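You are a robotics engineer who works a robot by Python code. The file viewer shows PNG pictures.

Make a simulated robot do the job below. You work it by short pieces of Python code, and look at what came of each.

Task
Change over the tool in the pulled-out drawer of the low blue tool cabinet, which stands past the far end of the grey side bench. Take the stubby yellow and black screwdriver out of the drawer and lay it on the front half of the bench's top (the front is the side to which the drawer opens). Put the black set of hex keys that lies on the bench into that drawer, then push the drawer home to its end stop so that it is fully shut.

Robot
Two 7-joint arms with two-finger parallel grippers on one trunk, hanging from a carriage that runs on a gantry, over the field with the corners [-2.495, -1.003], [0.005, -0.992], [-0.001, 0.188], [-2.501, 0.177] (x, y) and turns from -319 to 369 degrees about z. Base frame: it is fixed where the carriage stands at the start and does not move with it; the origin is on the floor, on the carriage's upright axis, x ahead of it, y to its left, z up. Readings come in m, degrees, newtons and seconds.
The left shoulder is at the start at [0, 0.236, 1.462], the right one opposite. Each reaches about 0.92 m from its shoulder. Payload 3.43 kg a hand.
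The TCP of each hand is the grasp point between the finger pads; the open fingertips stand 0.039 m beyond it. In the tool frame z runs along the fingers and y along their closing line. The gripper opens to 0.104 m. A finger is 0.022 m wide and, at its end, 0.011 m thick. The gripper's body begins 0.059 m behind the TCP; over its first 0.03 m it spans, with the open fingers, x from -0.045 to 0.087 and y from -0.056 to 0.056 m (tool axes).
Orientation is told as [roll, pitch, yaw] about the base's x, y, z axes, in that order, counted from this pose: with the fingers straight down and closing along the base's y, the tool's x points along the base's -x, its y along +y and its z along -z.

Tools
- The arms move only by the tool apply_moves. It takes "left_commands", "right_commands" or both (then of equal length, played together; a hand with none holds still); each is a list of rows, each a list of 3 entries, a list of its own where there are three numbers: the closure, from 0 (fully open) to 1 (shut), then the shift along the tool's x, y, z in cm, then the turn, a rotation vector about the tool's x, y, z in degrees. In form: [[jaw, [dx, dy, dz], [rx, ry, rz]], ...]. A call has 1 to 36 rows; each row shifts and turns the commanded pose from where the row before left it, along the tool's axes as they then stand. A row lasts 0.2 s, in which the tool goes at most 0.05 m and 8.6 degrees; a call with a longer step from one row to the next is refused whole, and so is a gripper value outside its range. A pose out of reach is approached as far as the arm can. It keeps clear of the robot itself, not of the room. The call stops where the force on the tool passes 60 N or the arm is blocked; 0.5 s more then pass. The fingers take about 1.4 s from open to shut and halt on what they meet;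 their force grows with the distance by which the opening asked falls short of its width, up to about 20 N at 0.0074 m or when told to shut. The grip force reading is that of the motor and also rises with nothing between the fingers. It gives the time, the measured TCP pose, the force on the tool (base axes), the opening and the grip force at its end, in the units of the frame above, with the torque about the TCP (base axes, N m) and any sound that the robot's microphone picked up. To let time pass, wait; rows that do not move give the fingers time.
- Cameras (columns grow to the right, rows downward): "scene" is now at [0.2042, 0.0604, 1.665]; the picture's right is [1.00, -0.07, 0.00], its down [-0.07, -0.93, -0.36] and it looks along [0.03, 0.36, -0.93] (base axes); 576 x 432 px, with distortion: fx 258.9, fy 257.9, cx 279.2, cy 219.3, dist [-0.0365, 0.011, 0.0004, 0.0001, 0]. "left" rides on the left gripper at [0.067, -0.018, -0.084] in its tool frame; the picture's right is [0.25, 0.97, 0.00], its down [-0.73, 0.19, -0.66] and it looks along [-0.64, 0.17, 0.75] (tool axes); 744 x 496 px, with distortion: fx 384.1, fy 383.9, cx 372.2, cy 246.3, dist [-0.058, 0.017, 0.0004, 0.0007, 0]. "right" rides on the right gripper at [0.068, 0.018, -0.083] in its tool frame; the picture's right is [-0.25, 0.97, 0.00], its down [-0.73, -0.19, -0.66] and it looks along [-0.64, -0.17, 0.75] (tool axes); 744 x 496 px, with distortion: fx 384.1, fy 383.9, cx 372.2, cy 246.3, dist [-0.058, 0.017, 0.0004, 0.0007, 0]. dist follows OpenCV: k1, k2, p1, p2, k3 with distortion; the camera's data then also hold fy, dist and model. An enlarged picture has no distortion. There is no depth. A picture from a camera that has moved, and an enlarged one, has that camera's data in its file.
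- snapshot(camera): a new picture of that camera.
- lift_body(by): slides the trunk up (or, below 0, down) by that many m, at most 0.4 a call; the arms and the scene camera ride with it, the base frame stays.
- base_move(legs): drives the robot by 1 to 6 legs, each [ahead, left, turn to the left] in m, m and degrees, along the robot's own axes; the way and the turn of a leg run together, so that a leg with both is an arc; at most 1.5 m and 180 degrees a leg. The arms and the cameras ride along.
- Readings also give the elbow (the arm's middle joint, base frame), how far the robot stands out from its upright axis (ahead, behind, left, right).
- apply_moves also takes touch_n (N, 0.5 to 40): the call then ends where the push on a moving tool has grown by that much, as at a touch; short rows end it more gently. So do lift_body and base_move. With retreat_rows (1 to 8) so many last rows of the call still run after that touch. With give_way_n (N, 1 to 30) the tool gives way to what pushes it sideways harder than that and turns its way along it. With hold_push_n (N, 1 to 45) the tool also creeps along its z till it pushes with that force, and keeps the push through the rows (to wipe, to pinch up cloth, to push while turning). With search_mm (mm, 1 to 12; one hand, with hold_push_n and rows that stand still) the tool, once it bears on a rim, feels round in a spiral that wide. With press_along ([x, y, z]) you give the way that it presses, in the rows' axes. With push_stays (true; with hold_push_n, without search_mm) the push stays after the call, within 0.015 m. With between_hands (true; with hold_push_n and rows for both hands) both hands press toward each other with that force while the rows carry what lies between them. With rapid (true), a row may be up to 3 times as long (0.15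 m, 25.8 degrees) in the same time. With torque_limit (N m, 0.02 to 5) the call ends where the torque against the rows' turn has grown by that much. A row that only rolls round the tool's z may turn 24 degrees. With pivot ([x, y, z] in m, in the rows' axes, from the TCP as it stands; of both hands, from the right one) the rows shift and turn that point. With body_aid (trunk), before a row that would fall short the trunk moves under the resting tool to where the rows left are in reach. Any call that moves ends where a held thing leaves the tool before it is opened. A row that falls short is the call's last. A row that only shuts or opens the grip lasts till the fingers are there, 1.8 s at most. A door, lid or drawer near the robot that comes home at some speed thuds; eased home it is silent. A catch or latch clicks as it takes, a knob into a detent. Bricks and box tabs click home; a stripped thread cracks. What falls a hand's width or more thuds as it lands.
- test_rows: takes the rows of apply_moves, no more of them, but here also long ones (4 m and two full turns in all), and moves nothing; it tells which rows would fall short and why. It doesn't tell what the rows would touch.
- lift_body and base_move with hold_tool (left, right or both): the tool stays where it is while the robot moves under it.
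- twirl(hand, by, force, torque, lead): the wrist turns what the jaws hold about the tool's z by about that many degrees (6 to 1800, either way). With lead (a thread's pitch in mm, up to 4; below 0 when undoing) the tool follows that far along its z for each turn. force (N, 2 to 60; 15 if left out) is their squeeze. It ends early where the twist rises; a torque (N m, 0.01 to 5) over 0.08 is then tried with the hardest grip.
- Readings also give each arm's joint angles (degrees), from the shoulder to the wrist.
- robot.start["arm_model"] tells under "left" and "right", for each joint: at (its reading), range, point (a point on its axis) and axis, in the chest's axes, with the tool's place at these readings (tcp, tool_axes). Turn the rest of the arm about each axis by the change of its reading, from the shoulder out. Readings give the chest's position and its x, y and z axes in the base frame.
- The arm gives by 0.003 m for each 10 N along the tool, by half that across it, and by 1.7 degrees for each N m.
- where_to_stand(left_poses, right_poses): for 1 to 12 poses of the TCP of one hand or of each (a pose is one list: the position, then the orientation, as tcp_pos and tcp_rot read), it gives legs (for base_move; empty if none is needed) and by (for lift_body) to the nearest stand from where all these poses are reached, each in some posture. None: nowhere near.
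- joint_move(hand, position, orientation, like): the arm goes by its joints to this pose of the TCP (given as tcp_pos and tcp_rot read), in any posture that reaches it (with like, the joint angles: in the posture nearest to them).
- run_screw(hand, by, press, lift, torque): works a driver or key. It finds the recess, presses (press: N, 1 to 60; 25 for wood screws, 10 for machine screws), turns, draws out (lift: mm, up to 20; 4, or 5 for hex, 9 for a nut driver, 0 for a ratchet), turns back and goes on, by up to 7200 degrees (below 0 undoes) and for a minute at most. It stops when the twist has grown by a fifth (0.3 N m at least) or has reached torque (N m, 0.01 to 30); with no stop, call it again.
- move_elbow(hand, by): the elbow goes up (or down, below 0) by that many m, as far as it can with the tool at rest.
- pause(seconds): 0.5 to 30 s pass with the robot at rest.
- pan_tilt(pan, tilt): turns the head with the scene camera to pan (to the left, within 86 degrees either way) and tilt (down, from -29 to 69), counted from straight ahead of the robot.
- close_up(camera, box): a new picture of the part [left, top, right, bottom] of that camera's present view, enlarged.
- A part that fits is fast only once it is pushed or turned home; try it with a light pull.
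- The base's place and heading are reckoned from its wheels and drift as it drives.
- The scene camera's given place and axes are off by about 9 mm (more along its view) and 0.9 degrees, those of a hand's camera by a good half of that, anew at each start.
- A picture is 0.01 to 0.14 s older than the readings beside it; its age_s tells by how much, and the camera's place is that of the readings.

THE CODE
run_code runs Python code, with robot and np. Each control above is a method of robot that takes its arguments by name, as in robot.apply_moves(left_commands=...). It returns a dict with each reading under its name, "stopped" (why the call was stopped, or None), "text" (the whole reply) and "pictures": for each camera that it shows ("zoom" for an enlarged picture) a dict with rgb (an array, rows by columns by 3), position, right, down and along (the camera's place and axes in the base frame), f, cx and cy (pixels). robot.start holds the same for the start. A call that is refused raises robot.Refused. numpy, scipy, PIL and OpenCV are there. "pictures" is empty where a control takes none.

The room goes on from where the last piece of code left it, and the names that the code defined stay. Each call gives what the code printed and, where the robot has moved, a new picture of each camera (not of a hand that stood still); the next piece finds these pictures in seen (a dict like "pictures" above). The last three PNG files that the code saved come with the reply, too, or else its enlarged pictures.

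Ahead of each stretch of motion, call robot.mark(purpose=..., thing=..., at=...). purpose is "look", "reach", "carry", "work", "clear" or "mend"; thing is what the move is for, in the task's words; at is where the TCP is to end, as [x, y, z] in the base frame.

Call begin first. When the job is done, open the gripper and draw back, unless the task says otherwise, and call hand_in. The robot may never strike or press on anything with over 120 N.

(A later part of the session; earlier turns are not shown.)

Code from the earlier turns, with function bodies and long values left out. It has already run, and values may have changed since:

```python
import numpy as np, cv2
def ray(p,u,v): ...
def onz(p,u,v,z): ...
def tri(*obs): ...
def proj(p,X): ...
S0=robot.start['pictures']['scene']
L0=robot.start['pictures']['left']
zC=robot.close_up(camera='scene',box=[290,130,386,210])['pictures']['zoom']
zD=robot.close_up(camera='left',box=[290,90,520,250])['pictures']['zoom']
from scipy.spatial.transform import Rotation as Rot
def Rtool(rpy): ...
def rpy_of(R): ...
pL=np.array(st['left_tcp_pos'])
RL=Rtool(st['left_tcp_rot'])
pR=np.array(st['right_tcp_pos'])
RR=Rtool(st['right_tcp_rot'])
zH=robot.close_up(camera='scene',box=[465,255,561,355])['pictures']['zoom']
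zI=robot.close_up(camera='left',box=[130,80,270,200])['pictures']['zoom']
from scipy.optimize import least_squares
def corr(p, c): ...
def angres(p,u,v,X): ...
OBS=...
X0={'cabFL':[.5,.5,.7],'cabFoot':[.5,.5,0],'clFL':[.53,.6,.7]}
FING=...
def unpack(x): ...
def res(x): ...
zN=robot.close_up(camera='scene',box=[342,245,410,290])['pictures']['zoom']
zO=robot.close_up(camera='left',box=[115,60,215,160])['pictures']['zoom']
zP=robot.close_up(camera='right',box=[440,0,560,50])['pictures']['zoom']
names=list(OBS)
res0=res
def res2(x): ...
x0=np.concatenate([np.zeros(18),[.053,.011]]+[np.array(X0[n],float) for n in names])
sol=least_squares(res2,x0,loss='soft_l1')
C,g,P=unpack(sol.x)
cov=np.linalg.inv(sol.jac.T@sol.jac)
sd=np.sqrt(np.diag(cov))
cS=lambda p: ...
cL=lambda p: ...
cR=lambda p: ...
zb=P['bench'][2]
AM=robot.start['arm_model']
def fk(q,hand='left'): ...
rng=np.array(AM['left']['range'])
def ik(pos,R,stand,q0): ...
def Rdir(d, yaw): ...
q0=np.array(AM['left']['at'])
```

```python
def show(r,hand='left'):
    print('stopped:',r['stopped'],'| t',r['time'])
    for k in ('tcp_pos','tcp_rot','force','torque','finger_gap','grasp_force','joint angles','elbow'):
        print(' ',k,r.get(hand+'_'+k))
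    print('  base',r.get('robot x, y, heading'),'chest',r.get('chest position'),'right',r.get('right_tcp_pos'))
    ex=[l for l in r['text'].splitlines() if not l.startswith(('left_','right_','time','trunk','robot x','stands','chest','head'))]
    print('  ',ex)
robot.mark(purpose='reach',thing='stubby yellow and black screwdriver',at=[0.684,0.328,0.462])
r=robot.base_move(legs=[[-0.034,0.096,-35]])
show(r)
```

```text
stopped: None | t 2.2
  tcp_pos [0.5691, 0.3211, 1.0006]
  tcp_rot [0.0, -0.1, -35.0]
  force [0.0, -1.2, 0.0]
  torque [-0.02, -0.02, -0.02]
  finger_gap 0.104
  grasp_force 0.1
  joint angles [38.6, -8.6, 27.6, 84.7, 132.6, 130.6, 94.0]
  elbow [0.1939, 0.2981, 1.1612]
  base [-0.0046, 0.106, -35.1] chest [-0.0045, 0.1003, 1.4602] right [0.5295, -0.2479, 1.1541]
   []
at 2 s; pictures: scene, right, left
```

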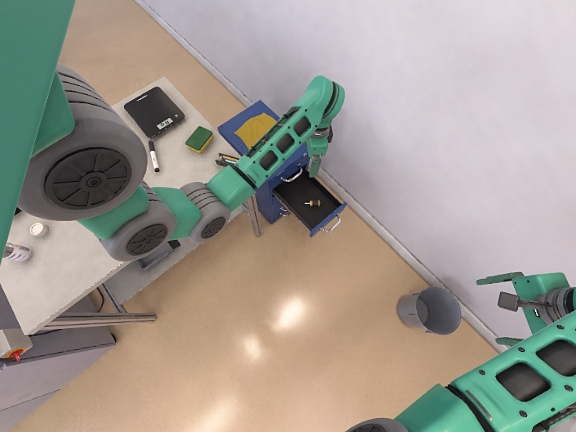

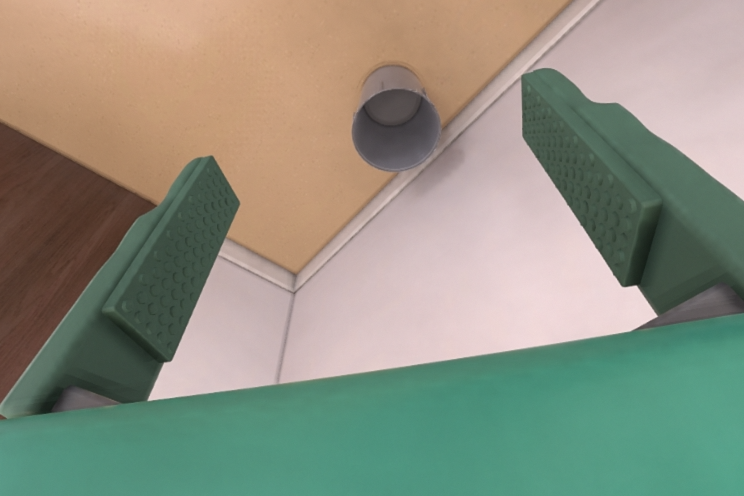

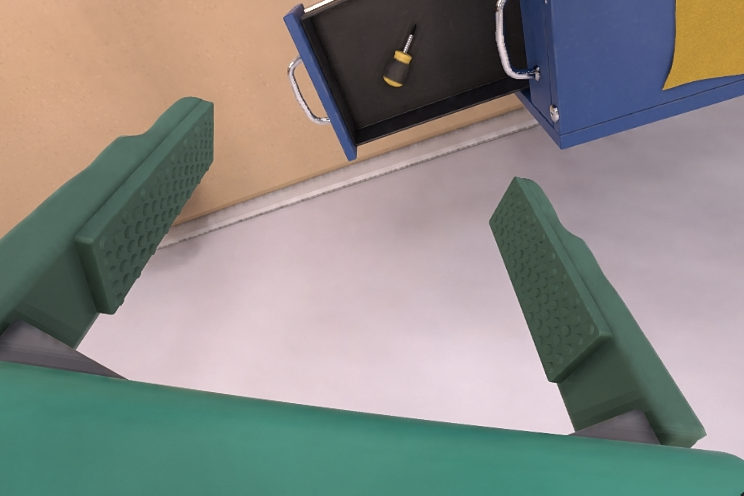

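```python
L1=seen['left'];S1=seen['scene']
z1=robot.close_up(camera='left',box=[270,0,570,170])['pictures']['zoom']
z2=robot.close_up(camera='left',box=[340,10,464,95])['pictures']['zoom']
z3=robot.close_up(camera='scene',box=[120,80,280,200])['pictures']['zoom']
for n in ('sdtip','sdneck','cabFR','drFR','drFL','drFLb','clFR','hR'):
    print(n,proj(cL(z1),P[n]).round(0),proj(cL(z2),P[n]).round(0))
```

```text
sdtip [358.  87.] [448.  69.]
sdneck [329. 158.] [380. 235.]
cabFR [713. 395.] [1275.  786.]
drFR [192. 430.] [ 59. 868.]
drFL [28. 69.] [-323.   27.]
drFLb [55. 42.] [-260.  -36.]
clFR [976. 243.] [1887.  432.]
hR [164. 324.] [ -5. 622.]
at 2 s; pictures: 025_zoom.png, 026_zoom.png, 027_zoom.png
```

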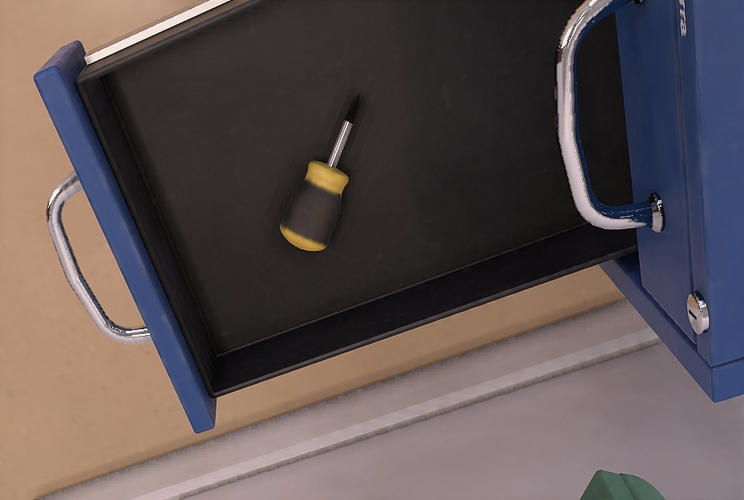

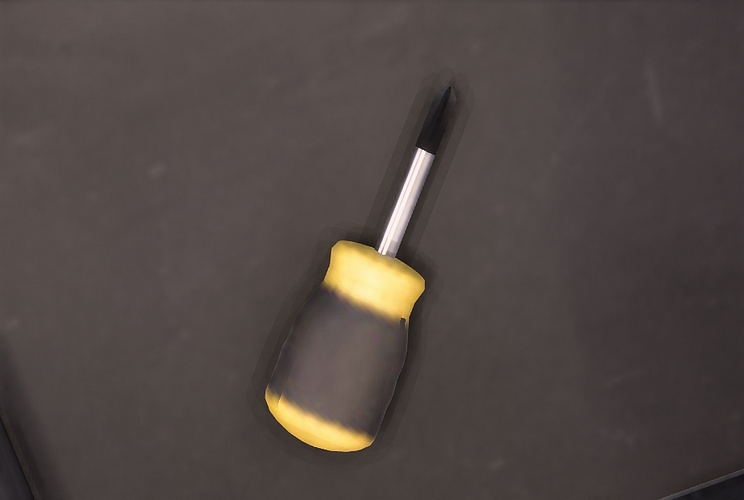

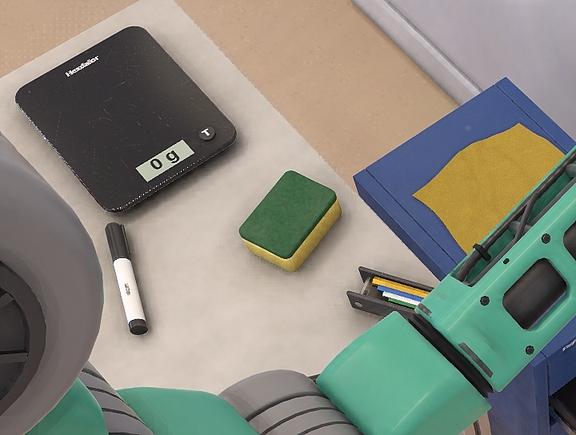

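```python
r=robot.lift_body(by=-0.4)
show(r)
print(r['text'])
```

```text
stopped: None | t 7.7
  tcp_pos [0.5694, 0.3212, 0.6002]
  tcp_rot [0.0, -0.1, -35.0]
  force [0.2, 0.2, 0.2]
  torque [0.01, 0.02, -0.03]
  finger_gap 0.104
  grasp_force 0.0
  joint angles [38.6, -8.1, 26.5, 85.4, 132.6, 130.7, 94.0]
  elbow [0.1957, 0.2991, 0.7631]
  base [-0.0045, 0.1061, -35.1] chest [-0.0048, 0.0999, 1.0638] right [0.5303, -0.2487, 0.7552]
   []
time: 7.7
left_tcp_pos: [0.5694, 0.3212, 0.6002]
left_tcp_rot: [0.0, -0.1, -35.0]
left_force: [0.2, 0.2, 0.2]
left_torque: [0.01, 0.02, -0.03]
left_finger_gap: 0.104
left_grasp_force: 0.0
left_joint angles: [38.6, -8.1, 26.5, 85.4, 132.6, 130.7, 94.0]
left_elbow: [0.1957, 0.2991, 0.7631]
right_tcp_pos: [0.5303, -0.2487, 0.7552]
right_tcp_rot: [0.0, -0.1, -35.0]
right_force: [0.0, 1.3, 0.1]
right_torque: [-0.03, -0.01, 0.0]
right_finger_gap: 0.104
right_grasp_force: 0.1
right_joint angles: [-21.8, 66.7, -6.5, 38.3, 138.2, 121.7, 159.9]
right_elbow: [0.1608, -0.1613, 0.952]
trunk travel left (down, up): [-0.075, 0.565]
robot x, y, heading: [-0.0045, 0.1061, -35.1]
stands out: [0.692, 0.102, 0.575, 0.328]
chest position: [-0.0048, 0.0999, 1.0638]
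chest axes: [[0.8194, -0.5733, -0.0001], [0.5733, 0.8194, 0.0], [0.0001, 0.0, 1.0]]
head pan, tilt: [85.9, 68.8]
at 8 s; pictures: scene, right, left
```

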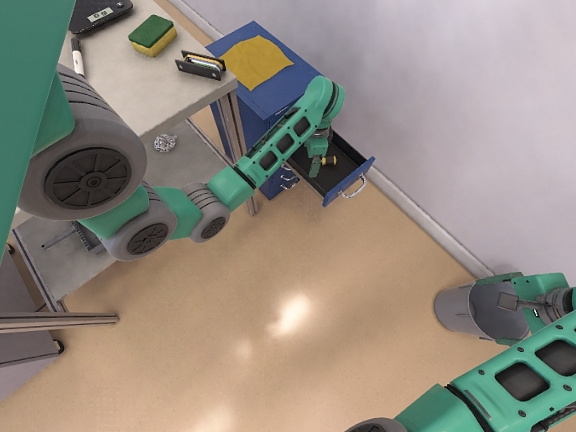

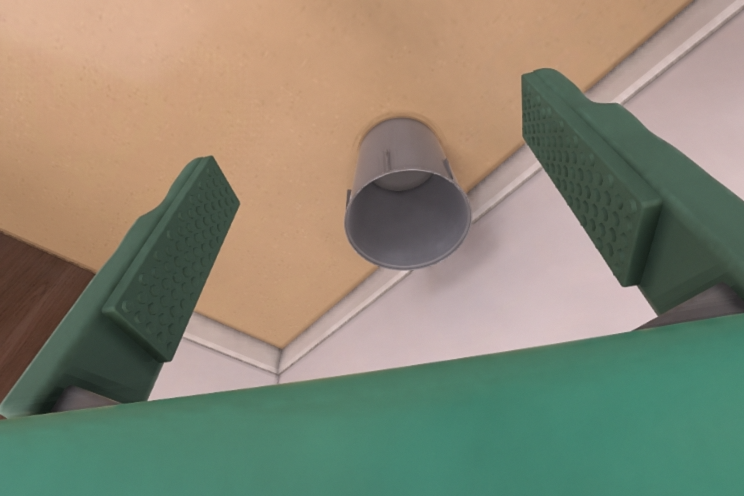

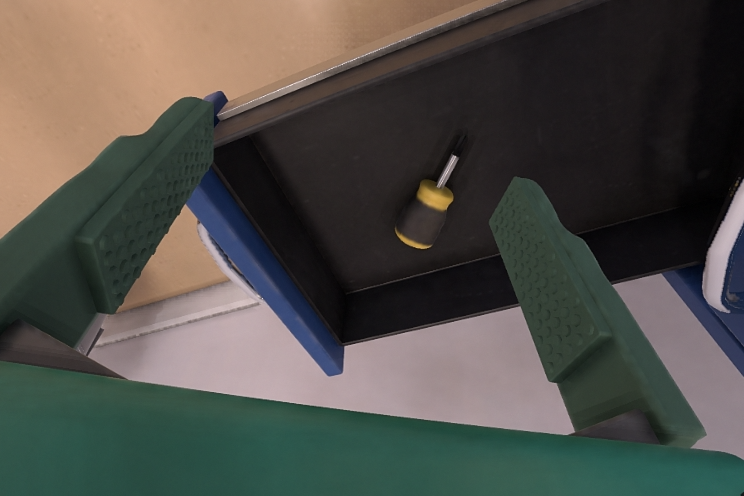

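```python
L2=seen['left'];S2=seen['scene']
z4=robot.close_up(camera='left',box=[340,120,540,260])['pictures']['zoom']
z5=robot.close_up(camera='left',box=[280,260,460,390])['pictures']['zoom']
z6=robot.close_up(camera='scene',box=[160,30,256,102])['pictures']['zoom']
```

```text
at 8 s; pictures: 030_zoom.png, 031_zoom.png, 032_zoom.png
```

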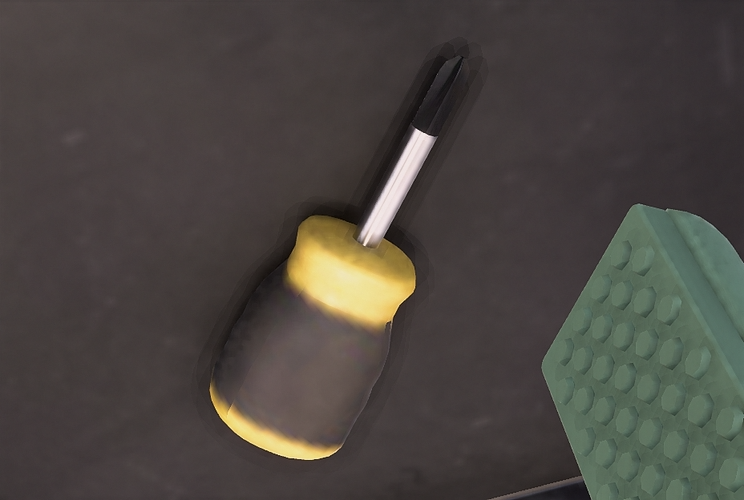

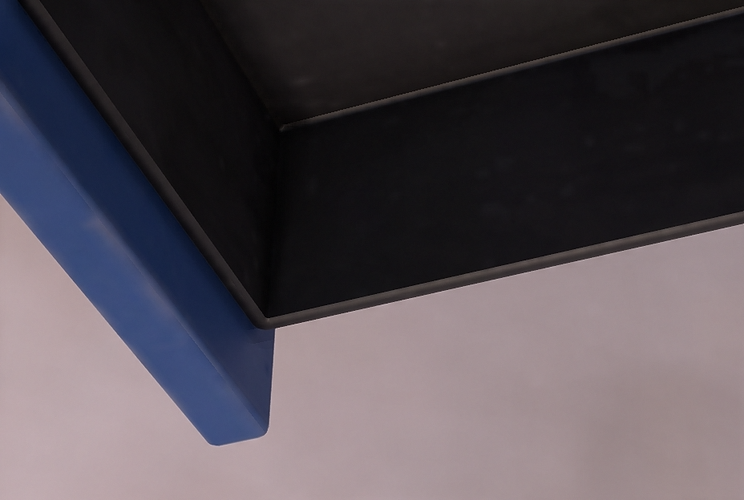

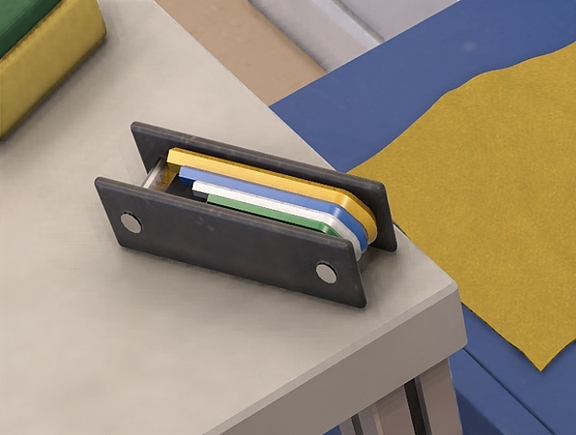

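```python
OB={k:[(o[0],0)+tuple(o[1:]) for o in v] for k,v in OBS.items()}
OB['sdtip']+=[('L',1,z2,451,85),('L',1,z4,462,56)]
OB['sdneck']+=[('L',1,z2,385,254),('L',1,z4,367,241)]
OB['sdblack']=[('L',0,zI,584,302),('L',1,z2,426,151),('L',1,z4,425,130)]
OB['cabFR']+=[('L',1,z1,715,403)]
OB['drFR']+=[('L',1,z1,196,435),('L',1,z5,211,448)]
OB['drFL']+=[('L',1,z1,33,76)]
OB['flFR']=[('L',1,z1,217,356),('L',1,z5,281,128),('S',0,zN,413,192)][:2]
OB['wallFR']=[('L',1,z1,214,395),('L',1,z5,264,323)]
OB['riv1']+=[('S',1,z6,325,273)]
OB['riv2']+=[('S',1,z6,131,223)]
OB['bench']+=[('S',1,z6,457,285)]
OB['clFL']+=[('S',1,z6,541,371)]
OB['hxA']=[('S',1,z6,95,177),('L',0,zD,604,168)]
OB['hxB']=[('S',1,z6,353,241),('L',0,zD,99,293)]
OB['hxC']=[('S',1,z6,386,182),('L',0,zD,153,413)]
OB['hxD']=[('S',1,z6,132,121),('L',0,zD,620,299)]
OB['hxBb']=[('S',1,z6,366,309),('L',0,zD,114,224)]
NM=list(OB)
def drift(p,d):
    q=dict(p);Rz=Rot.from_euler('z',d[2]).as_matrix()
    q['position']=Rz@np.array(p['position'])+[d[0],d[1],0]
    for k in('right','down','along'): q[k]=Rz@np.array(p[k])
    return q
def unp(x):
    return {'S':x[0:6],'L':x[6:12],'R':x[12:18]},x[18:20],x[20:23],{n:x[23+3*i:26+3*i] for i,n in enumerate(NM)}
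def res3(x):
    C,g,d,P=unp(x); r=[]
    r+=list(C['S'][:3]/np.array([.007,.007,.012]))+list(C['S'][3:]/np.radians(.7))
    for k in 'LR': r+=list(C[k][:3]/.005)+list(C[k][3:]/np.radians(.45))
    r+=[(g[0]-.053)/.001,(g[1]-.011)/.0005,d[0]/.003,d[1]/.003,d[2]/np.radians(.3)]
    for n in NM:
        for k,s,p,u,v in OB[n]:
            q=corr(p,C[k])
            if s==0: q=drift(q,d)
            r+=list(angres(q,u,v,P[n])/0.002)
    for k,p,u,v,(sx,sy) in FING:
        pp,RRr=(pL,RL) if k=='L' else (pR,RR)
        r+=list(angres(corr(p,C[k]),u,v,pp+RRr@np.array([g[1]*sx,g[0]*sy,.039]))/0.004)
    r+=list(angres(corr(zC,C['S']),150,257,pL+RL@np.array([0,-.060,.039]))/0.003)
    r+=list(angres(corr(zH,C['S']),127,118,pR+RR@np.array([0.011,.058,.039]))/0.004)
    r+=[(P['riv1'][2]-P['riv2'][2])/.001,(P['cabFR'][2]-P['cabBR'][2])/.001,(P['cabFR'][2]-P['cabFL'][2])/.001,(P['clFR'][2]-P['cabFR'][2]-.002)/.002,(P['clBR'][2]-P['cabFR'][2]-.002)/.002,(P['clFL'][2]-P['cabFR'][2]-.002)/.002,
        (P['drFR'][2]-P['drFL'][2])/.001,P['cabFoot'][2]/.01]
    r+=list((P['cabFoot'][:2]-P['cabFL'][:2])/.02)
    r+=list((P['drFL'][:2]-P['drFLb'][:2])/.001)+list((P['drFR'][:2]-P['drFRb'][:2])/.002)+[(P['drFRb'][2]-P['drFLb'][2])/.002]
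    return np.array(r)
xi=np.concatenate([sol.x[:20],np.zeros(3)]+[P[n] if n in P else tri(*[(corr(o[2],C[o[0]]),o[3],o[4]) for o in OB[n]])[0] for n in NM])
sol3=least_squares(res3,xi,loss='soft_l1')
C,g,dr,P=unp(sol3.x)
np.set_printoptions(precision=4,suppress=True,linewidth=170)
for k in C: print(k,C[k][:3]*1000,np.degrees(C[k][3:]))
print(dr)
sd=np.sqrt(np.diag(np.linalg.inv(sol3.jac.T@sol3.jac)))
for i,n in enumerate(NM): print(n,P[n],sd[23+3*i:26+3*i])
rr=res3(sol3.x);print(np.abs(rr).max(),np.where(np.abs(rr)>1.5),rr[np.abs(rr)>1.5])
ax=P['sdneck']-P['sdtip'];ax/=np.linalg.norm(ax);print(ax,np.degrees(np.arctan2(ax[1],ax[0])))
zc=P['sdneck'][2]+0.003
for u,v in [(209,385),(345,450),(228,335),(377,385),(270,448),(300,360)]: print((u,v),onz(cL(z4),u,v,zc))
```

```text
S [-4.0948  2.5795 -9.2571] [-1.0497  0.559   1.189 ]
L [3.2814 1.6826 1.5563] [ 0.8201  0.1748 -0.1833]
R [1.4392 7.4    5.26  ] [-0.2663  0.0109  0.2376]
[0.0013 0.002  0.0007]
sdtip [0.6393 0.3729 0.4215] [0.0029 0.001  0.0053]
sdneck [0.6706 0.3445 0.4291] [0.0031 0.0009 0.0048]
bench [0.4484 0.4842 0.8363] [0.0026 0.0014 0.0034]
riv1 [0.4049 0.5051 0.8524] [0.0025 0.0015 0.0037]
riv2 [0.3625 0.5752 0.8523] [0.0024 0.0022 0.0038]
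cabFR [0.8081 0.5072 0.6171] [0.003  0.002  0.0038]
clFR [0.7669 0.6281 0.6193] [0.0041 0.0026 0.0041]
clBR [0.7647 0.8262 0.6189] [0.0047 0.004  0.0043]
cabBR [0.8043 0.9059 0.6171] [0.005  0.0046 0.0039]
drFR [0.7862 0.2049 0.4971] [0.0025 0.0015 0.0026]
drFL [0.5548 0.2038 0.4973] [0.0019 0.0014 0.0027]
cabFL [0.5276 0.5052 0.6171] [0.0033 0.0032 0.0039]
cabFoot [0.5278 0.5077 0.0002] [0.005  0.0052 0.0099]
clFL [0.5723 0.6247 0.6191] [0.0033 0.0038 0.0042]
drFLb [0.5547 0.2037 0.4057] [0.002  0.0015 0.0044]
drFRb [0.7862 0.2044 0.4058] [0.0029 0.002  0.0047]
hR [0.7293 0.2047 0.4438] [0.0056 0.0036 0.017 ]
sdblack [0.65   0.3619 0.4273] [0.0033 0.0009 0.0057]
flFR [0.7691 0.2252 0.4166] [0.0035 0.0019 0.0039]
wallFR [0.7715 0.2234 0.4764] [0.003  0.0017 0.003 ]
hxA [0.3602 0.5879 0.8651] [0.0028 0.0029 0.0053]
hxB [0.4144 0.4964 0.8647] [0.0027 0.0015 0.0037]
hxC [0.4426 0.5137 0.8648] [0.0029 0.0015 0.0036]
hxD [0.3869 0.6042 0.865 ] [0.0032 0.0031 0.0052]
hxBb [0.4131 0.4965 0.8362] [0.0026 0.0015 0.0039]
1.8224413388764762 (array([5, 9]),) [1.6986 1.8224]
[ 0.7275 -0.663   0.1769] -42.34368580632776
(209, 385) [0.6939 0.3007 0.4321]
(345, 450) [0.7242 0.3257 0.4321]
(228, 335) [0.6818 0.3092 0.4321]
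(377, 385) [0.7074 0.3376 0.4321]
(270, 448) [0.7173 0.3087 0.4321]
(300, 360) [0.6942 0.3226 0.4321]
at 8 s; pictures: none, as the robot has not moved
```

```python
from scipy.spatial.transform import Slerp
from scipy.special import comb
last=r
def cur(r=None):
    r=r or last
    return np.array(r['left_tcp_pos'],float),Rtool(r['left_tcp_rot'])
def bez(ctrl,s):
    ctrl=np.array(ctrl,float);n=len(ctrl)-1
    return sum(comb(n,i)*((1-s)**(n-i)*s**i)[:,None]*ctrl[i] for i in range(n+1))
def ease(n,a=0.25,b=0.35):
    t=(np.arange(400)+.5)/400
    v=np.minimum(1,np.minimum(0.15+t/a if a>0 else 1,0.1+(1-t)/b if b>0 else 1))*np.ones_like(t)
    c=np.concatenate([[0],np.cumsum(v)]);c/=c[-1]
    return np.interp(np.arange(1,n+1)/n,np.linspace(0,1,401),c)
def path(ctrl,R0,R1,n,j0,j1,turn=(0,0.8),jaw=(0,0.5),a=0.25,b=0.35):
    s=np.linspace(0,1,500);pts=bez(ctrl,s)
    L=np.concatenate([[0],np.cumsum(np.linalg.norm(np.diff(pts,axis=0),axis=1))]);L/=L[-1]
    sl=Slerp([0,1],Rot.from_matrix([R0,R1]));out=[]
    for u in ease(n,a,b):
        p=np.array([np.interp(u,L,pts[:,k]) for k in range(3)])
        w=np.clip((u-turn[0])/(turn[1]-turn[0]),0,1);w=w*w*(3-2*w)
        j=j0+(j1-j0)*np.clip((u-jaw[0])/(jaw[1]-jaw[0]),0,1)
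        out.append((p,sl([w]).as_matrix()[0],float(j)))
    return out
def rows_of(poses,p,R):
    rows=[]
    for p1,R1,j in poses:
        rows.append([round(j,4),[round(float(v),3) for v in R.T@(p1-p)*100],[round(float(v),3) for v in np.degrees(Rot.from_matrix(R.T@R1).as_rotvec())]])
        p,R=p1,R1
    print('rows',len(rows),'max step cm',max(np.linalg.norm(x[1]) for x in rows).round(2),'deg',max(np.linalg.norm(x[2]) for x in rows).round(2))
    return rows
p,R=cur()
G=np.array([0.692,0.3243,0.462]);RG=Rtool([0,0,-42.5])
poses=path([p,[0.66,0.3235,0.595],[G[0],G[1],0.58],G],R,RG,10,0.33,0.33,turn=(0,0.6))
rows=rows_of(poses,p,R)
t=robot.test_rows(left_commands=rows);print(t['text'])
```

```text
rows 10 max step cm 2.84 deg 2.36
every row is in reach
at 8 s; pictures: scene
```

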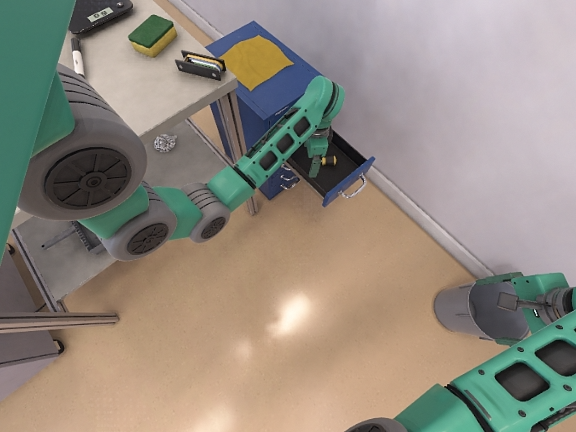

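```python
robot.mark(purpose='reach',thing='stubby yellow and black screwdriver',at=G.tolist())
last=robot.apply_moves(left_commands=rows);show(last)
```

```text
stopped: None | t 10.1
  tcp_pos [0.6914, 0.3242, 0.4616]
  tcp_rot [-0.1, 0.3, -42.4]
  force [0.1, 0.5, 1.0]
  torque [0.0, -0.04, -0.01]
  finger_gap 0.0699
  grasp_force 0.1
  joint angles [38.1, 33.0, 1.4, 39.8, 153.9, 88.7, 108.4]
  elbow [0.3418, 0.3062, 0.8178]
  base [-0.0045, 0.1061, -35.1] chest [-0.0046, 0.0999, 1.0638] right [0.5298, -0.2497, 0.7537]
   ["left joints allow a turn about the tool's z of: [280.0, -60.0]"]
at 10 s; pictures: scene, left
```

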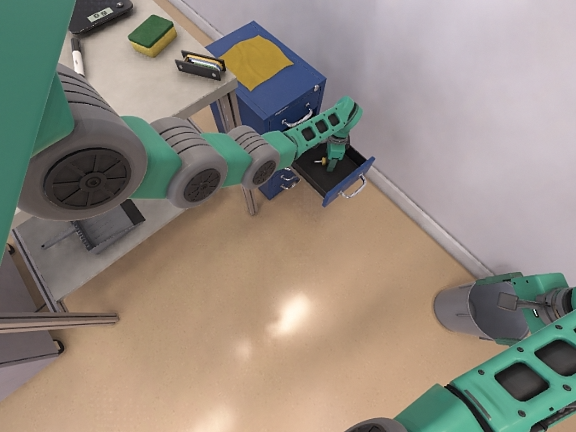

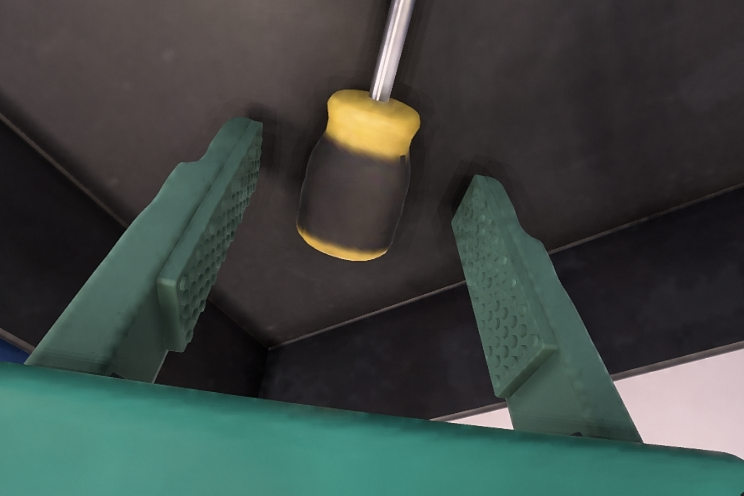

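```python
L3=seen['left'];p,R=cur()
nk=tri((cL(z4),367,241),(cL(L3),380,98),(cL(z2),385,254));print('neck',nk,R.T@(nk[0]-p))
fl=tri((cL(z5),281,128),(cL(L3),270,348));print('floor corner',fl)
for u,v in[(296,225),(388,250),(305,180),(408,200)]:
    X=onz(cL(L3),u,v,nk[0][2]+0.004);print(X,R.T@(X-p))
```

```text
neck (array([0.6707, 0.3436, 0.43  ]), [0.0012, 0.0017, 0.0005]) [0.0282 0.0004 0.0317]
floor corner (array([0.7651, 0.2275, 0.4221]), [0.001, 0.001])
[0.6971 0.2948 0.434 ] [-0.0242 -0.0178  0.0275]
[0.7234 0.3193 0.434 ] [-0.0271  0.018   0.0274]
[0.683  0.3082 0.434 ] [-0.0047 -0.0174  0.0276]
[0.7061 0.3354 0.434 ] [-0.0035  0.0183  0.0276]
at 10 s; pictures: none, as the robot has not moved
```

```python
last=robot.apply_moves(left_commands=[[1,[0,0,0],[0,0,0]]]);show(last)
if 0.028<last['left_finger_gap']<0.042:
    LAY=np.array([0.265,0.592,0.8363+0.044])
    robot.mark(purpose='carry',thing='stubby yellow and black screwdriver',at=LAY.tolist())
    p,R=cur()
    rows=rows_of(path([p,p+[0,0,0.07],[0.66,0.33,0.565],[0.60,0.345,0.575]],R,RG,8,1,1),p,R)
    last=robot.apply_moves(left_commands=rows);show(last)
```

```text
stopped: None | t 11.6
  tcp_pos [0.691, 0.324, 0.4615]
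  tcp_rot [-0.2, 0.3, -42.4]
  force [0.8, -1.2, -0.3]
  torque [0.02, -0.01, 0.0]
  finger_gap 0.0352
  grasp_force 19.9
  joint angles [38.1, 32.9, 1.5, 39.9, 153.9, 88.7, 108.4]
  elbow [0.3434, 0.3072, 0.8168]
  base [-0.0045, 0.1061, -35.1] chest [-0.0047, 0.0998, 1.0638] right [0.5296, -0.2497, 0.7537]
   ["left joints allow a turn about the tool's z of: [280.0, -60.0]"]
rows 8 max step cm 2.66 deg 0.11
stopped: None | t 13.7
  tcp_pos [0.6022, 0.3464, 0.5757]
  tcp_rot [0.2, -0.2, -42.4]
  force [-0.3, 0.4, -1.3]
  torque [0.01, 0.01, 0.01]
  finger_gap 0.0352
  grasp_force 19.4
  joint angles [41.3, -0.7, 22.7, 77.2, 137.5, 122.8, 88.7]
  elbow [0.2262, 0.3069, 0.7645]
  base [-0.0045, 0.1061, -35.1] chest [-0.0046, 0.0999, 1.0638] right [0.5298, -0.2496, 0.7537]
   ["left joints allow a turn about the tool's z of: [260.0, -80.0]"]
at 14 s; pictures: scene, left
```

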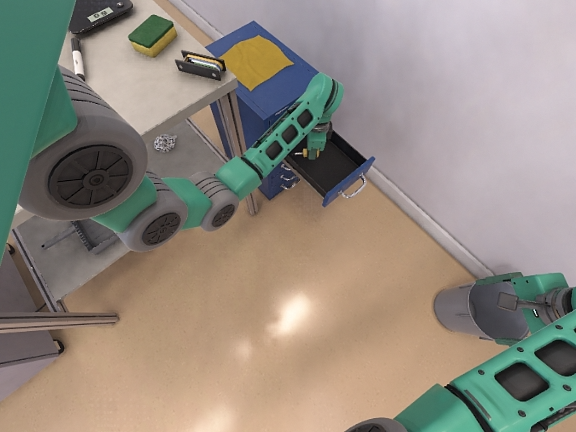

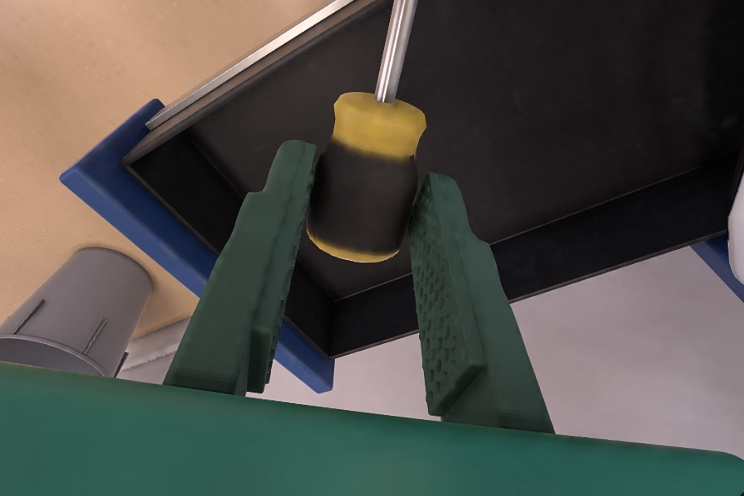

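```python
last=robot.lift_body(by=0.39);show(last)
p,R=cur()
pre=LAY+[0,0,0.012]
rows=rows_of(path([p,[0.46,0.44,0.985],[LAY[0]+0.02,LAY[1]-0.015,1.0],[LAY[0],LAY[1],0.97],pre],R,RG,16,1,1),p,R)
print(robot.test_rows(left_commands=rows)['text'])
for q_ in path([p,[0.46,0.44,0.985],[LAY[0]+0.02,LAY[1]-0.015,1.0],[LAY[0],LAY[1],0.97],pre],R,RG,16,1,1): print(q_[0])
```

```text
stopped: None | t 18.7
  tcp_pos [0.6023, 0.3453, 0.9644]
  tcp_rot [0.2, -0.2, -42.4]
  force [-0.2, 0.5, -1.3]
  torque [-0.05, 0.0, 0.0]
  finger_gap 0.0352
  grasp_force 20.2
  joint angles [41.3, -1.2, 23.7, 77.1, 137.2, 123.3, 88.4]
  elbow [0.2258, 0.3039, 1.1542]
  base [-0.0045, 0.1061, -35.1] chest [-0.004, 0.1006, 1.4496] right [0.5281, -0.2493, 1.1424]
   []
rows 16 max step cm 3.84 deg 0.04
every row is in reach
[0.5936 0.3511 0.9656]
[0.577  0.3623 0.9679]
[0.5527 0.3791 0.9711]
[0.5221 0.4006 0.9747]
[0.491  0.4229 0.9779]
[0.46   0.4453 0.9805]
[0.4292 0.468  0.9822]
[0.3984 0.4908 0.983 ]
[0.3677 0.5138 0.9822]
[0.3372 0.5368 0.979 ]
[0.3073 0.5596 0.9713]
[0.2828 0.5783 0.9559]
[0.2698 0.5883 0.9339]
[0.2659 0.5913 0.9136]
[0.2651 0.5919 0.8996]
[0.265  0.592  0.8923]
at 19 s; pictures: scene, right, left
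```

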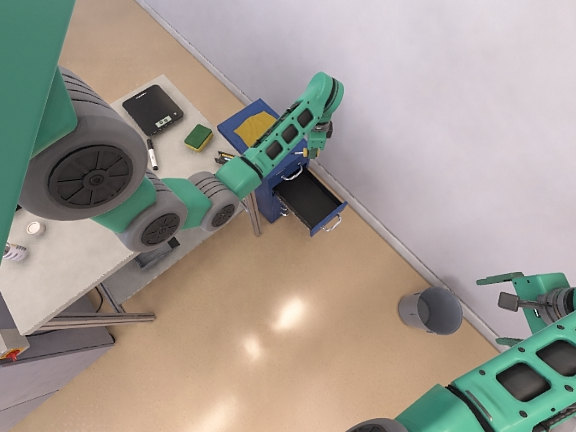

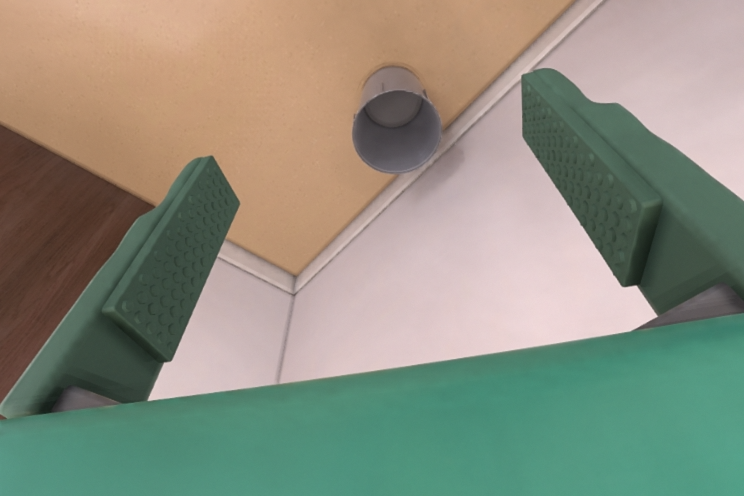

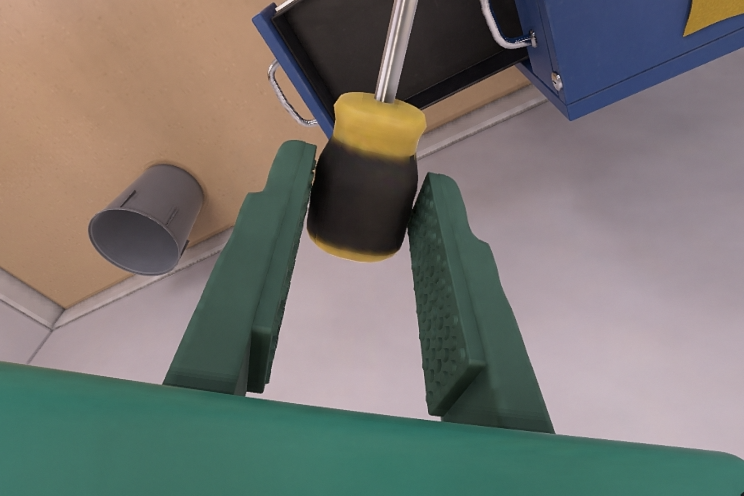

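```python
last=robot.apply_moves(left_commands=rows);show(last)
L4=last['pictures'].get('left')
if last['stopped'] is None:
    last=robot.apply_moves(left_commands=[[1,[0,0,0.3],[0,0,0]]]*2+[[1,[0,0,0.2],[0,0,0]]]*7,touch_n=3);show(last)
```

```text
stopped: None | t 22.2
  tcp_pos [0.2652, 0.5933, 0.8929]
  tcp_rot [-0.3, -0.1, -42.5]
  force [0.4, 0.4, -1.5]
  torque [-0.02, -0.03, -0.01]
  finger_gap 0.0352
  grasp_force 19.5
  joint angles [101.0, -27.9, 24.4, 93.8, 144.3, 110.3, 35.8]
  elbow [0.1131, 0.2489, 1.141]
  base [-0.0045, 0.1061, -35.1] chest [-0.004, 0.1005, 1.4496] right [0.529, -0.2498, 1.1434]
   ["left joints allow a turn about the tool's z of: [210.0, -130.0]"]
stopped: stopped in row 6 (left hand): the force on the tool changed by as much as was asked; the commanded pose now lies on the row's line, as far along as the tool got | t 23.9
  tcp_pos [0.2647, 0.5931, 0.8824]
  tcp_rot [-0.2, -0.1, -42.5]
  force [0.7, 0.1, -0.3]
  torque [-0.05, 0.02, 0.04]
  finger_gap 0.0352
  grasp_force 19.8
  joint angles [101.0, -27.2, 23.4, 92.7, 145.3, 108.3, 36.8]
  elbow [0.1117, 0.25, 1.1419]
  base [-0.0045, 0.1061, -35.1] chest [-0.0039, 0.1006, 1.4496] right [0.5291, -0.2498, 1.1434]
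   ["left joints allow a turn about the tool's z of: [210.0, -130.0]", "stopped in row 6 (left hand): the force on the tool changed by as much as was asked; the commanded pose now lies on the row's line, as far along as the tool got"]
at 24 s; pictures: scene, left
```

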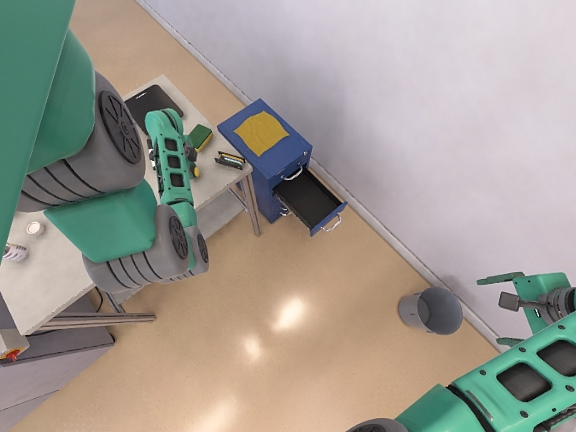

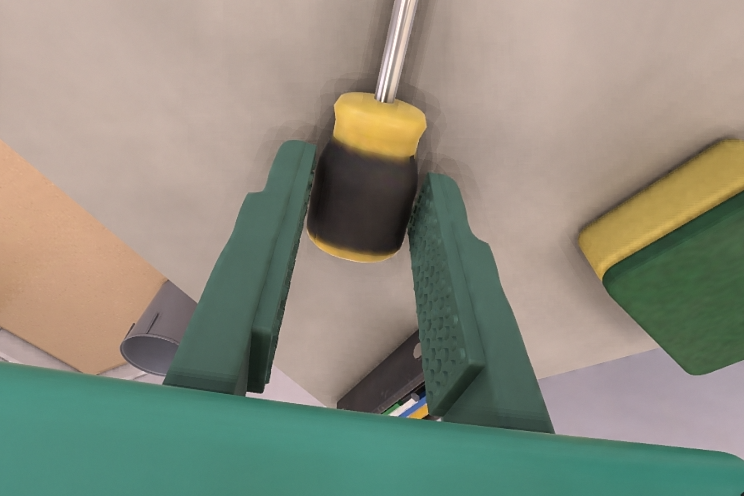

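```python
L5=seen['left'];S5=seen['scene']
z7=robot.close_up(camera='scene',box=[180,120,276,192])['pictures']['zoom']
z8=robot.close_up(camera='left',box=[310,310,460,430])['pictures']['zoom']
for n in('hxA','hxB','hxC','hxD','hxBb','riv1','riv2','bench'): print(n,proj(cS(z7),P[n]).round(0),proj(cL(z8),P[n]).round(0))
```

```text
hxA [209. 224.] [625. 190.]
hxB [372. 274.] [178. 532.]
hxC [392. 229.] [365. 580.]
hxD [229. 183.] [832. 267.]
hxBb [377. 301.] [187. 349.]
riv1 [354. 285.] [202. 413.]
riv2 [229. 248.] [519. 137.]
bench [434. 282.] [229. 455.]
at 24 s; pictures: 046_zoom.png, 047_zoom.png
```

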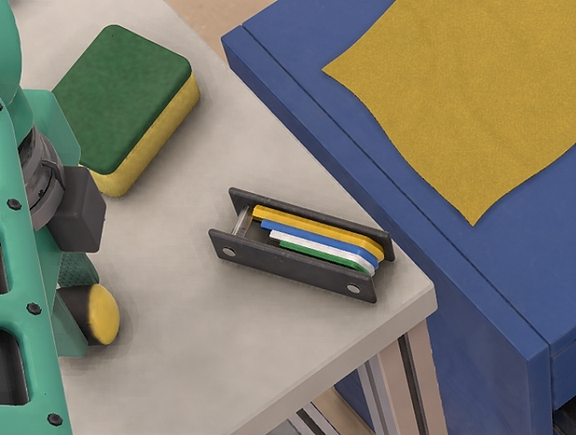

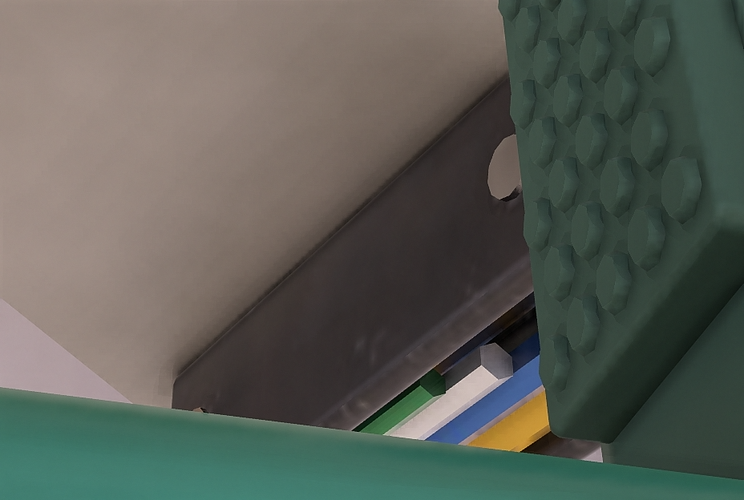

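```python
p,R=cur()
H=np.array([0.4012,0.5475,0.884]);RH=Rtool([0,0,-59.4])
poses=path([p,p+[0,0,0.10],[p[0]+0.01,p[1],0.965],[H[0]-0.01,H[1],0.965],H+[0,0,0.10],H],R,RH,13,0.33,0.33,turn=(0.25,0.72),a=0.2,b=0.3)
for q_ in poses: print(q_[0],rpy_of(q_[1]).round(0))
rowsH=rows_of(poses,p,R)
print(robot.test_rows(left_commands=rowsH)['text'])
robot.mark(purpose='clear',thing='stubby yellow and black screwdriver',at=p.tolist())
last=robot.apply_moves(left_commands=[[0.33,[0,0,0],[0,0,0]]]);show(last)
```

```text
[0.2647 0.5931 0.891 ] [ -0.  -0. -42.]
[0.2653 0.593  0.9093] [ -0.  -0. -42.]
[0.2691 0.592  0.9339] [ -0.  -0. -42.]
[0.2826 0.5877 0.9541] [ -0.  -0. -43.]
[0.3047 0.5802 0.9629] [ -0.  -0. -46.]
[0.3283 0.5719 0.9655] [ -0.  -0. -51.]
[0.352  0.5636 0.9647] [ -0.  -0. -56.]
[0.3752 0.5556 0.9594] [ -0.  -0. -59.]
[0.3933 0.5497 0.9437] [  0.   0. -59.]
[0.3998 0.5478 0.9205] [  0.   0. -59.]
[0.401  0.5475 0.9019] [  0.   0. -59.]
[0.4012 0.5475 0.8897] [  0.   0. -59.]
[0.4012 0.5475 0.884 ] [  0.   0. -59.]
rows 13 max step cm 2.51 deg 4.88
every row is in reach
stopped: None | t 24.9
  tcp_pos [0.265, 0.5933, 0.8838]
  tcp_rot [-0.2, -0.1, -42.5]
  force [0.0, 0.0, 0.1]
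  torque [0.01, -0.02, 0.03]
  finger_gap 0.0701
  grasp_force 0.0
  joint angles [101.1, -27.2, 23.4, 92.6, 145.3, 108.3, 36.6]
  elbow [0.1117, 0.25, 1.1419]
  base [-0.0045, 0.1061, -35.1] chest [-0.0039, 0.1006, 1.4496] right [0.5291, -0.2497, 1.1434]
   ["left joints allow a turn about the tool's z of: [210.0, -130.0]"]
at 25 s; pictures: scene, left
```

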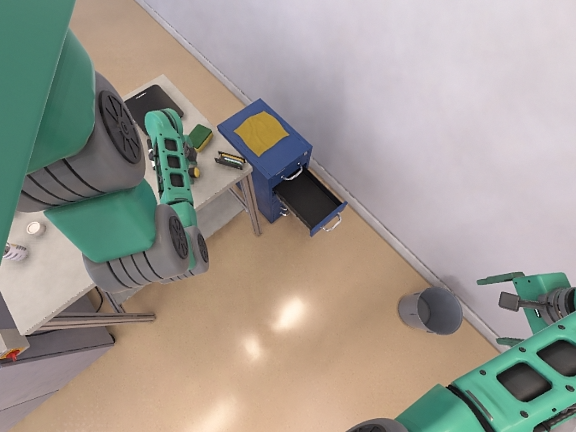

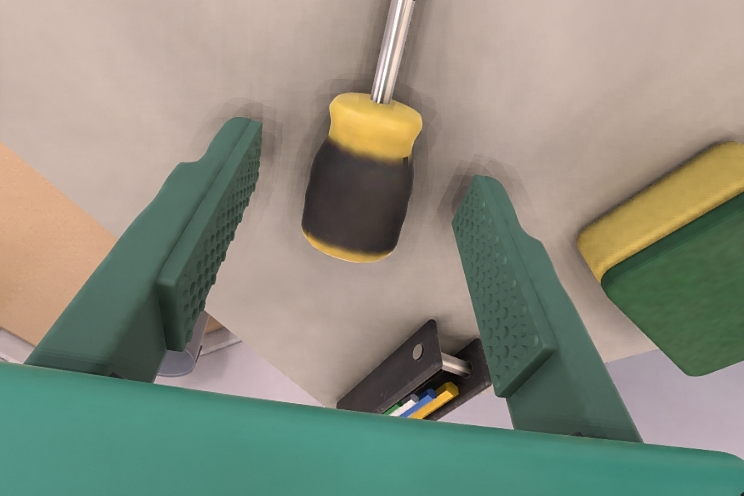

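```python
p,R=cur()
poses=path([p,p+[0,0,0.10],[p[0]+0.01,p[1],0.965],[H[0]-0.01,H[1],0.965],H+[0,0,0.10],H],R,RH,13,0.33,0.33,turn=(0.25,0.72),a=0.2,b=0.3)
robot.mark(purpose='reach',thing='black set of hex keys',at=H.tolist())
last=robot.apply_moves(left_commands=rows_of(poses,p,R));show(last)
```

```text
rows 13 max step cm 2.51 deg 4.88
stopped: None | t 28.0
  tcp_pos [0.4001, 0.548, 0.8821]
  tcp_rot [0.0, 0.1, -59.4]
  force [1.0, 0.0, 0.3]
  torque [-0.02, 0.0, -0.02]
  finger_gap 0.0701
  grasp_force 0.0
  joint angles [78.2, -19.2, 22.5, 86.3, 144.8, 109.0, 42.3]
  elbow [0.1273, 0.2882, 1.1365]
  base [-0.0045, 0.1061, -35.1] chest [-0.0039, 0.1006, 1.4496] right [0.5291, -0.2497, 1.1435]
   ["left joints allow a turn about the tool's z of: [210.0, -130.0]"]
at 28 s; pictures: scene, left
```

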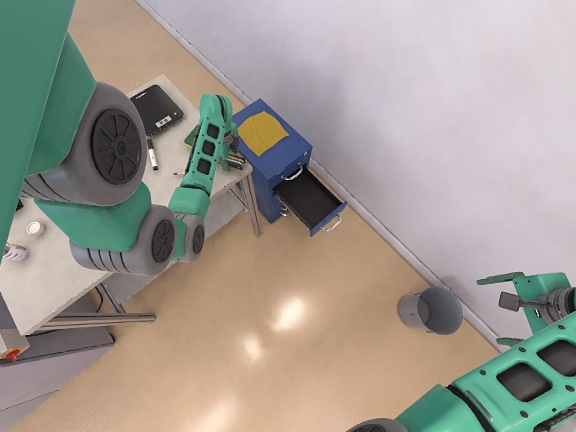

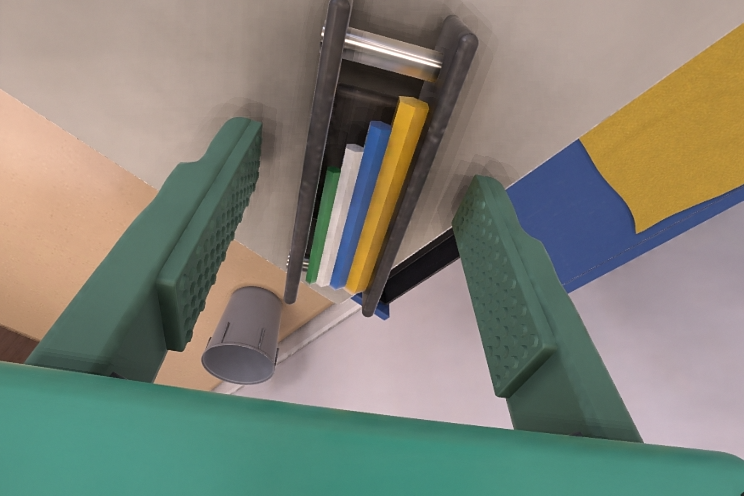

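```python
last=robot.apply_moves(left_commands=[[1,[0,0,0],[0,0,0]]]);show(last)
zH_grasp=last['left_tcp_pos'][2]
if 0.025<last['left_finger_gap']<0.038:
    DROP=np.array([0.662,0.322,0.4615+(zH_grasp-0.8838)])
    robot.mark(purpose='carry',thing='black set of hex keys',at=DROP.tolist())
    p,R=cur()
    poses=path([p,p+[0,0,0.08],[0.44,0.50,0.975],[0.615,0.325,0.965]],R,RH,12,1,1)
    for q_ in poses: print(q_[0])
    last=robot.apply_moves(left_commands=rows_of(poses,p,R));show(last)
```

```text
stopped: None | t 29.5
  tcp_pos [0.3999, 0.5479, 0.8819]
  tcp_rot [0.0, 0.1, -59.4]
  force [0.5, 0.7, -0.1]
  torque [0.0, 0.0, 0.01]
  finger_gap 0.0357
  grasp_force 19.4
  joint angles [78.2, -19.3, 22.5, 86.3, 144.9, 108.9, 42.3]
  elbow [0.1273, 0.2882, 1.1365]
  base [-0.0045, 0.1061, -35.1] chest [-0.0039, 0.1006, 1.4496] right [0.5291, -0.2497, 1.1434]
   ["left joints allow a turn about the tool's z of: [210.0, -130.0]"]
[0.4003 0.5475 0.8941]
[0.4042 0.5429 0.9184]
[0.4206 0.5248 0.945 ]
[0.4452 0.4985 0.9584]
[0.4715 0.4709 0.9644]
[0.4983 0.4432 0.967 ]
[0.5253 0.4155 0.9679]
[0.5524 0.388  0.9677]
[0.5776 0.3625 0.9669]
[0.5966 0.3435 0.966 ]
[0.609  0.331  0.9653]
[0.615 0.325 0.965]
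rows 12 max step cm 3.86 deg 0.02
stopped: None | t 32.3
  tcp_pos [0.6156, 0.3233, 0.9643]
  tcp_rot [-0.1, 0.2, -59.4]
  force [0.7, -0.4, -2.4]
  torque [0.0, -0.01, 0.01]
  finger_gap 0.0357
  grasp_force 19.8
  joint angles [38.4, 1.8, 23.1, 74.1, 137.2, 123.2, 74.4]
  elbow [0.2363, 0.2966, 1.1576]
  base [-0.0045, 0.1061, -35.1] chest [-0.0039, 0.1006, 1.4496] right [0.5291, -0.2497, 1.1435]
   ["left joints allow a turn about the tool's z of: [250.0, -100.0]"]
at 32 s; pictures: scene, left
```

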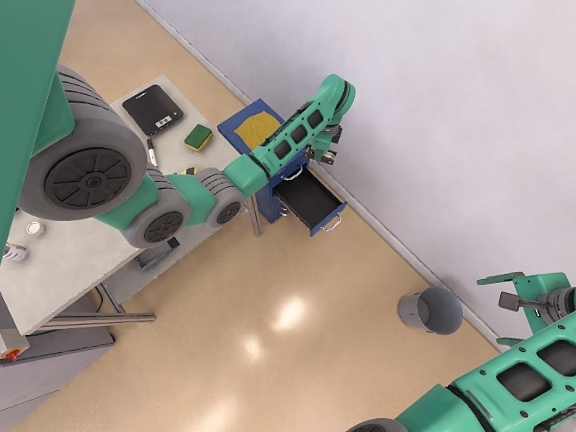

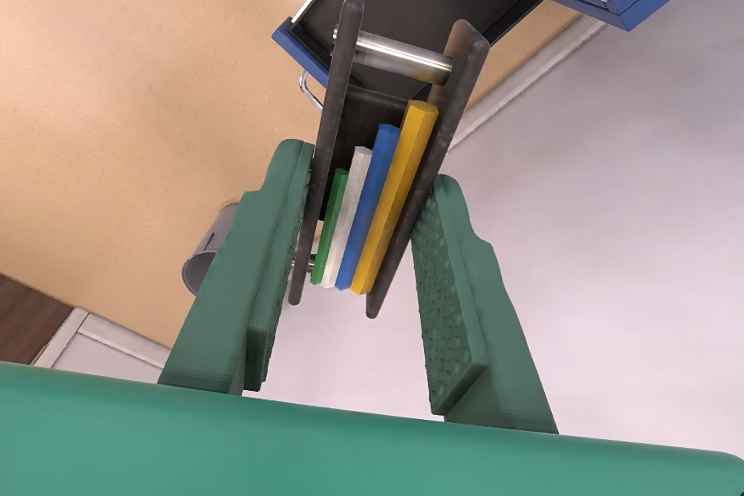

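```python
last=robot.lift_body(by=-0.4);show(last)
if last['stopped'] is None:
    p,R=cur()
    pre=DROP+[0,0,0.009]
    poses=path([p,[0.65,0.3225,p[2]-0.01],[pre[0],pre[1],0.53],pre],R,RH,7,1,1)
    rows=rows_of(poses,p,R)
    t=robot.test_rows(left_commands=rows)['text'];print(t)
    if t.startswith('every'):
        last=robot.apply_moves(left_commands=rows);show(last)
        if last['stopped'] is None:
            last=robot.apply_moves(left_commands=[[1,[0,0,0.3],[0,0,0]]]*2+[[1,[0,0,0.2],[0,0,0]]]*5,touch_n=3.5);show(last)
```

```text
stopped: None | t 37.9
  tcp_pos [0.6146, 0.3243, 0.5655]
  tcp_rot [-0.1, 0.1, -59.4]
  force [0.0, 0.6, -2.1]
  torque [-0.04, -0.01, -0.03]
  finger_gap 0.0357
  grasp_force 20.1
  joint angles [38.5, 1.9, 22.7, 74.4, 137.2, 123.1, 74.3]
  elbow [0.2343, 0.3017, 0.7564]
  base [-0.0045, 0.1061, -35.1] chest [-0.0037, 0.1009, 1.0516] right [0.5291, -0.2484, 0.743]
   []
rows 7 max step cm 2.19 deg 0.05
every row is in reach
stopped: None | t 39.6
  tcp_pos [0.6642, 0.3207, 0.4687]
  tcp_rot [0.3, 0.0, -59.4]
  force [0.7, 0.2, -1.4]
  torque [-0.03, 0.01, 0.01]
  finger_gap 0.0357
  grasp_force 19.7
  joint angles [37.8, 19.7, 8.7, 53.3, 150.1, 97.8, 87.9]
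  elbow [0.2959, 0.3049, 0.776]
  base [-0.0045, 0.1061, -35.1] chest [-0.0037, 0.1009, 1.0516] right [0.5291, -0.2483, 0.7425]
   ["left joints allow a turn about the tool's z of: [260.0, -80.0]"]
stopped: stopped in row 4 (left hand): the force on the tool changed by as much as was asked; the commanded pose now lies on the row's line, as far along as the tool got | t 40.9
  tcp_pos [0.6624, 0.3209, 0.4625]
  tcp_rot [0.4, 0.0, -59.4]
  force [-0.8, -0.5, -1.5]
  torque [-0.04, -0.06, 0.02]
  finger_gap 0.0357
  grasp_force 19.2
  joint angles [37.9, 20.1, 8.1, 52.6, 150.6, 96.5, 88.4]
  elbow [0.2986, 0.303, 0.7727]
  base [-0.0045, 0.1061, -35.1] chest [-0.0038, 0.1009, 1.0515] right [0.5282, -0.2482, 0.7428]
   ["left joints allow a turn about the tool's z of: [260.0, -80.0]", "stopped in row 4 (left hand): the force on the tool changed by as much as was asked; the commanded pose now lies on the row's line, as far along as the tool got"]
at 41 s; pictures: scene, right, left
```

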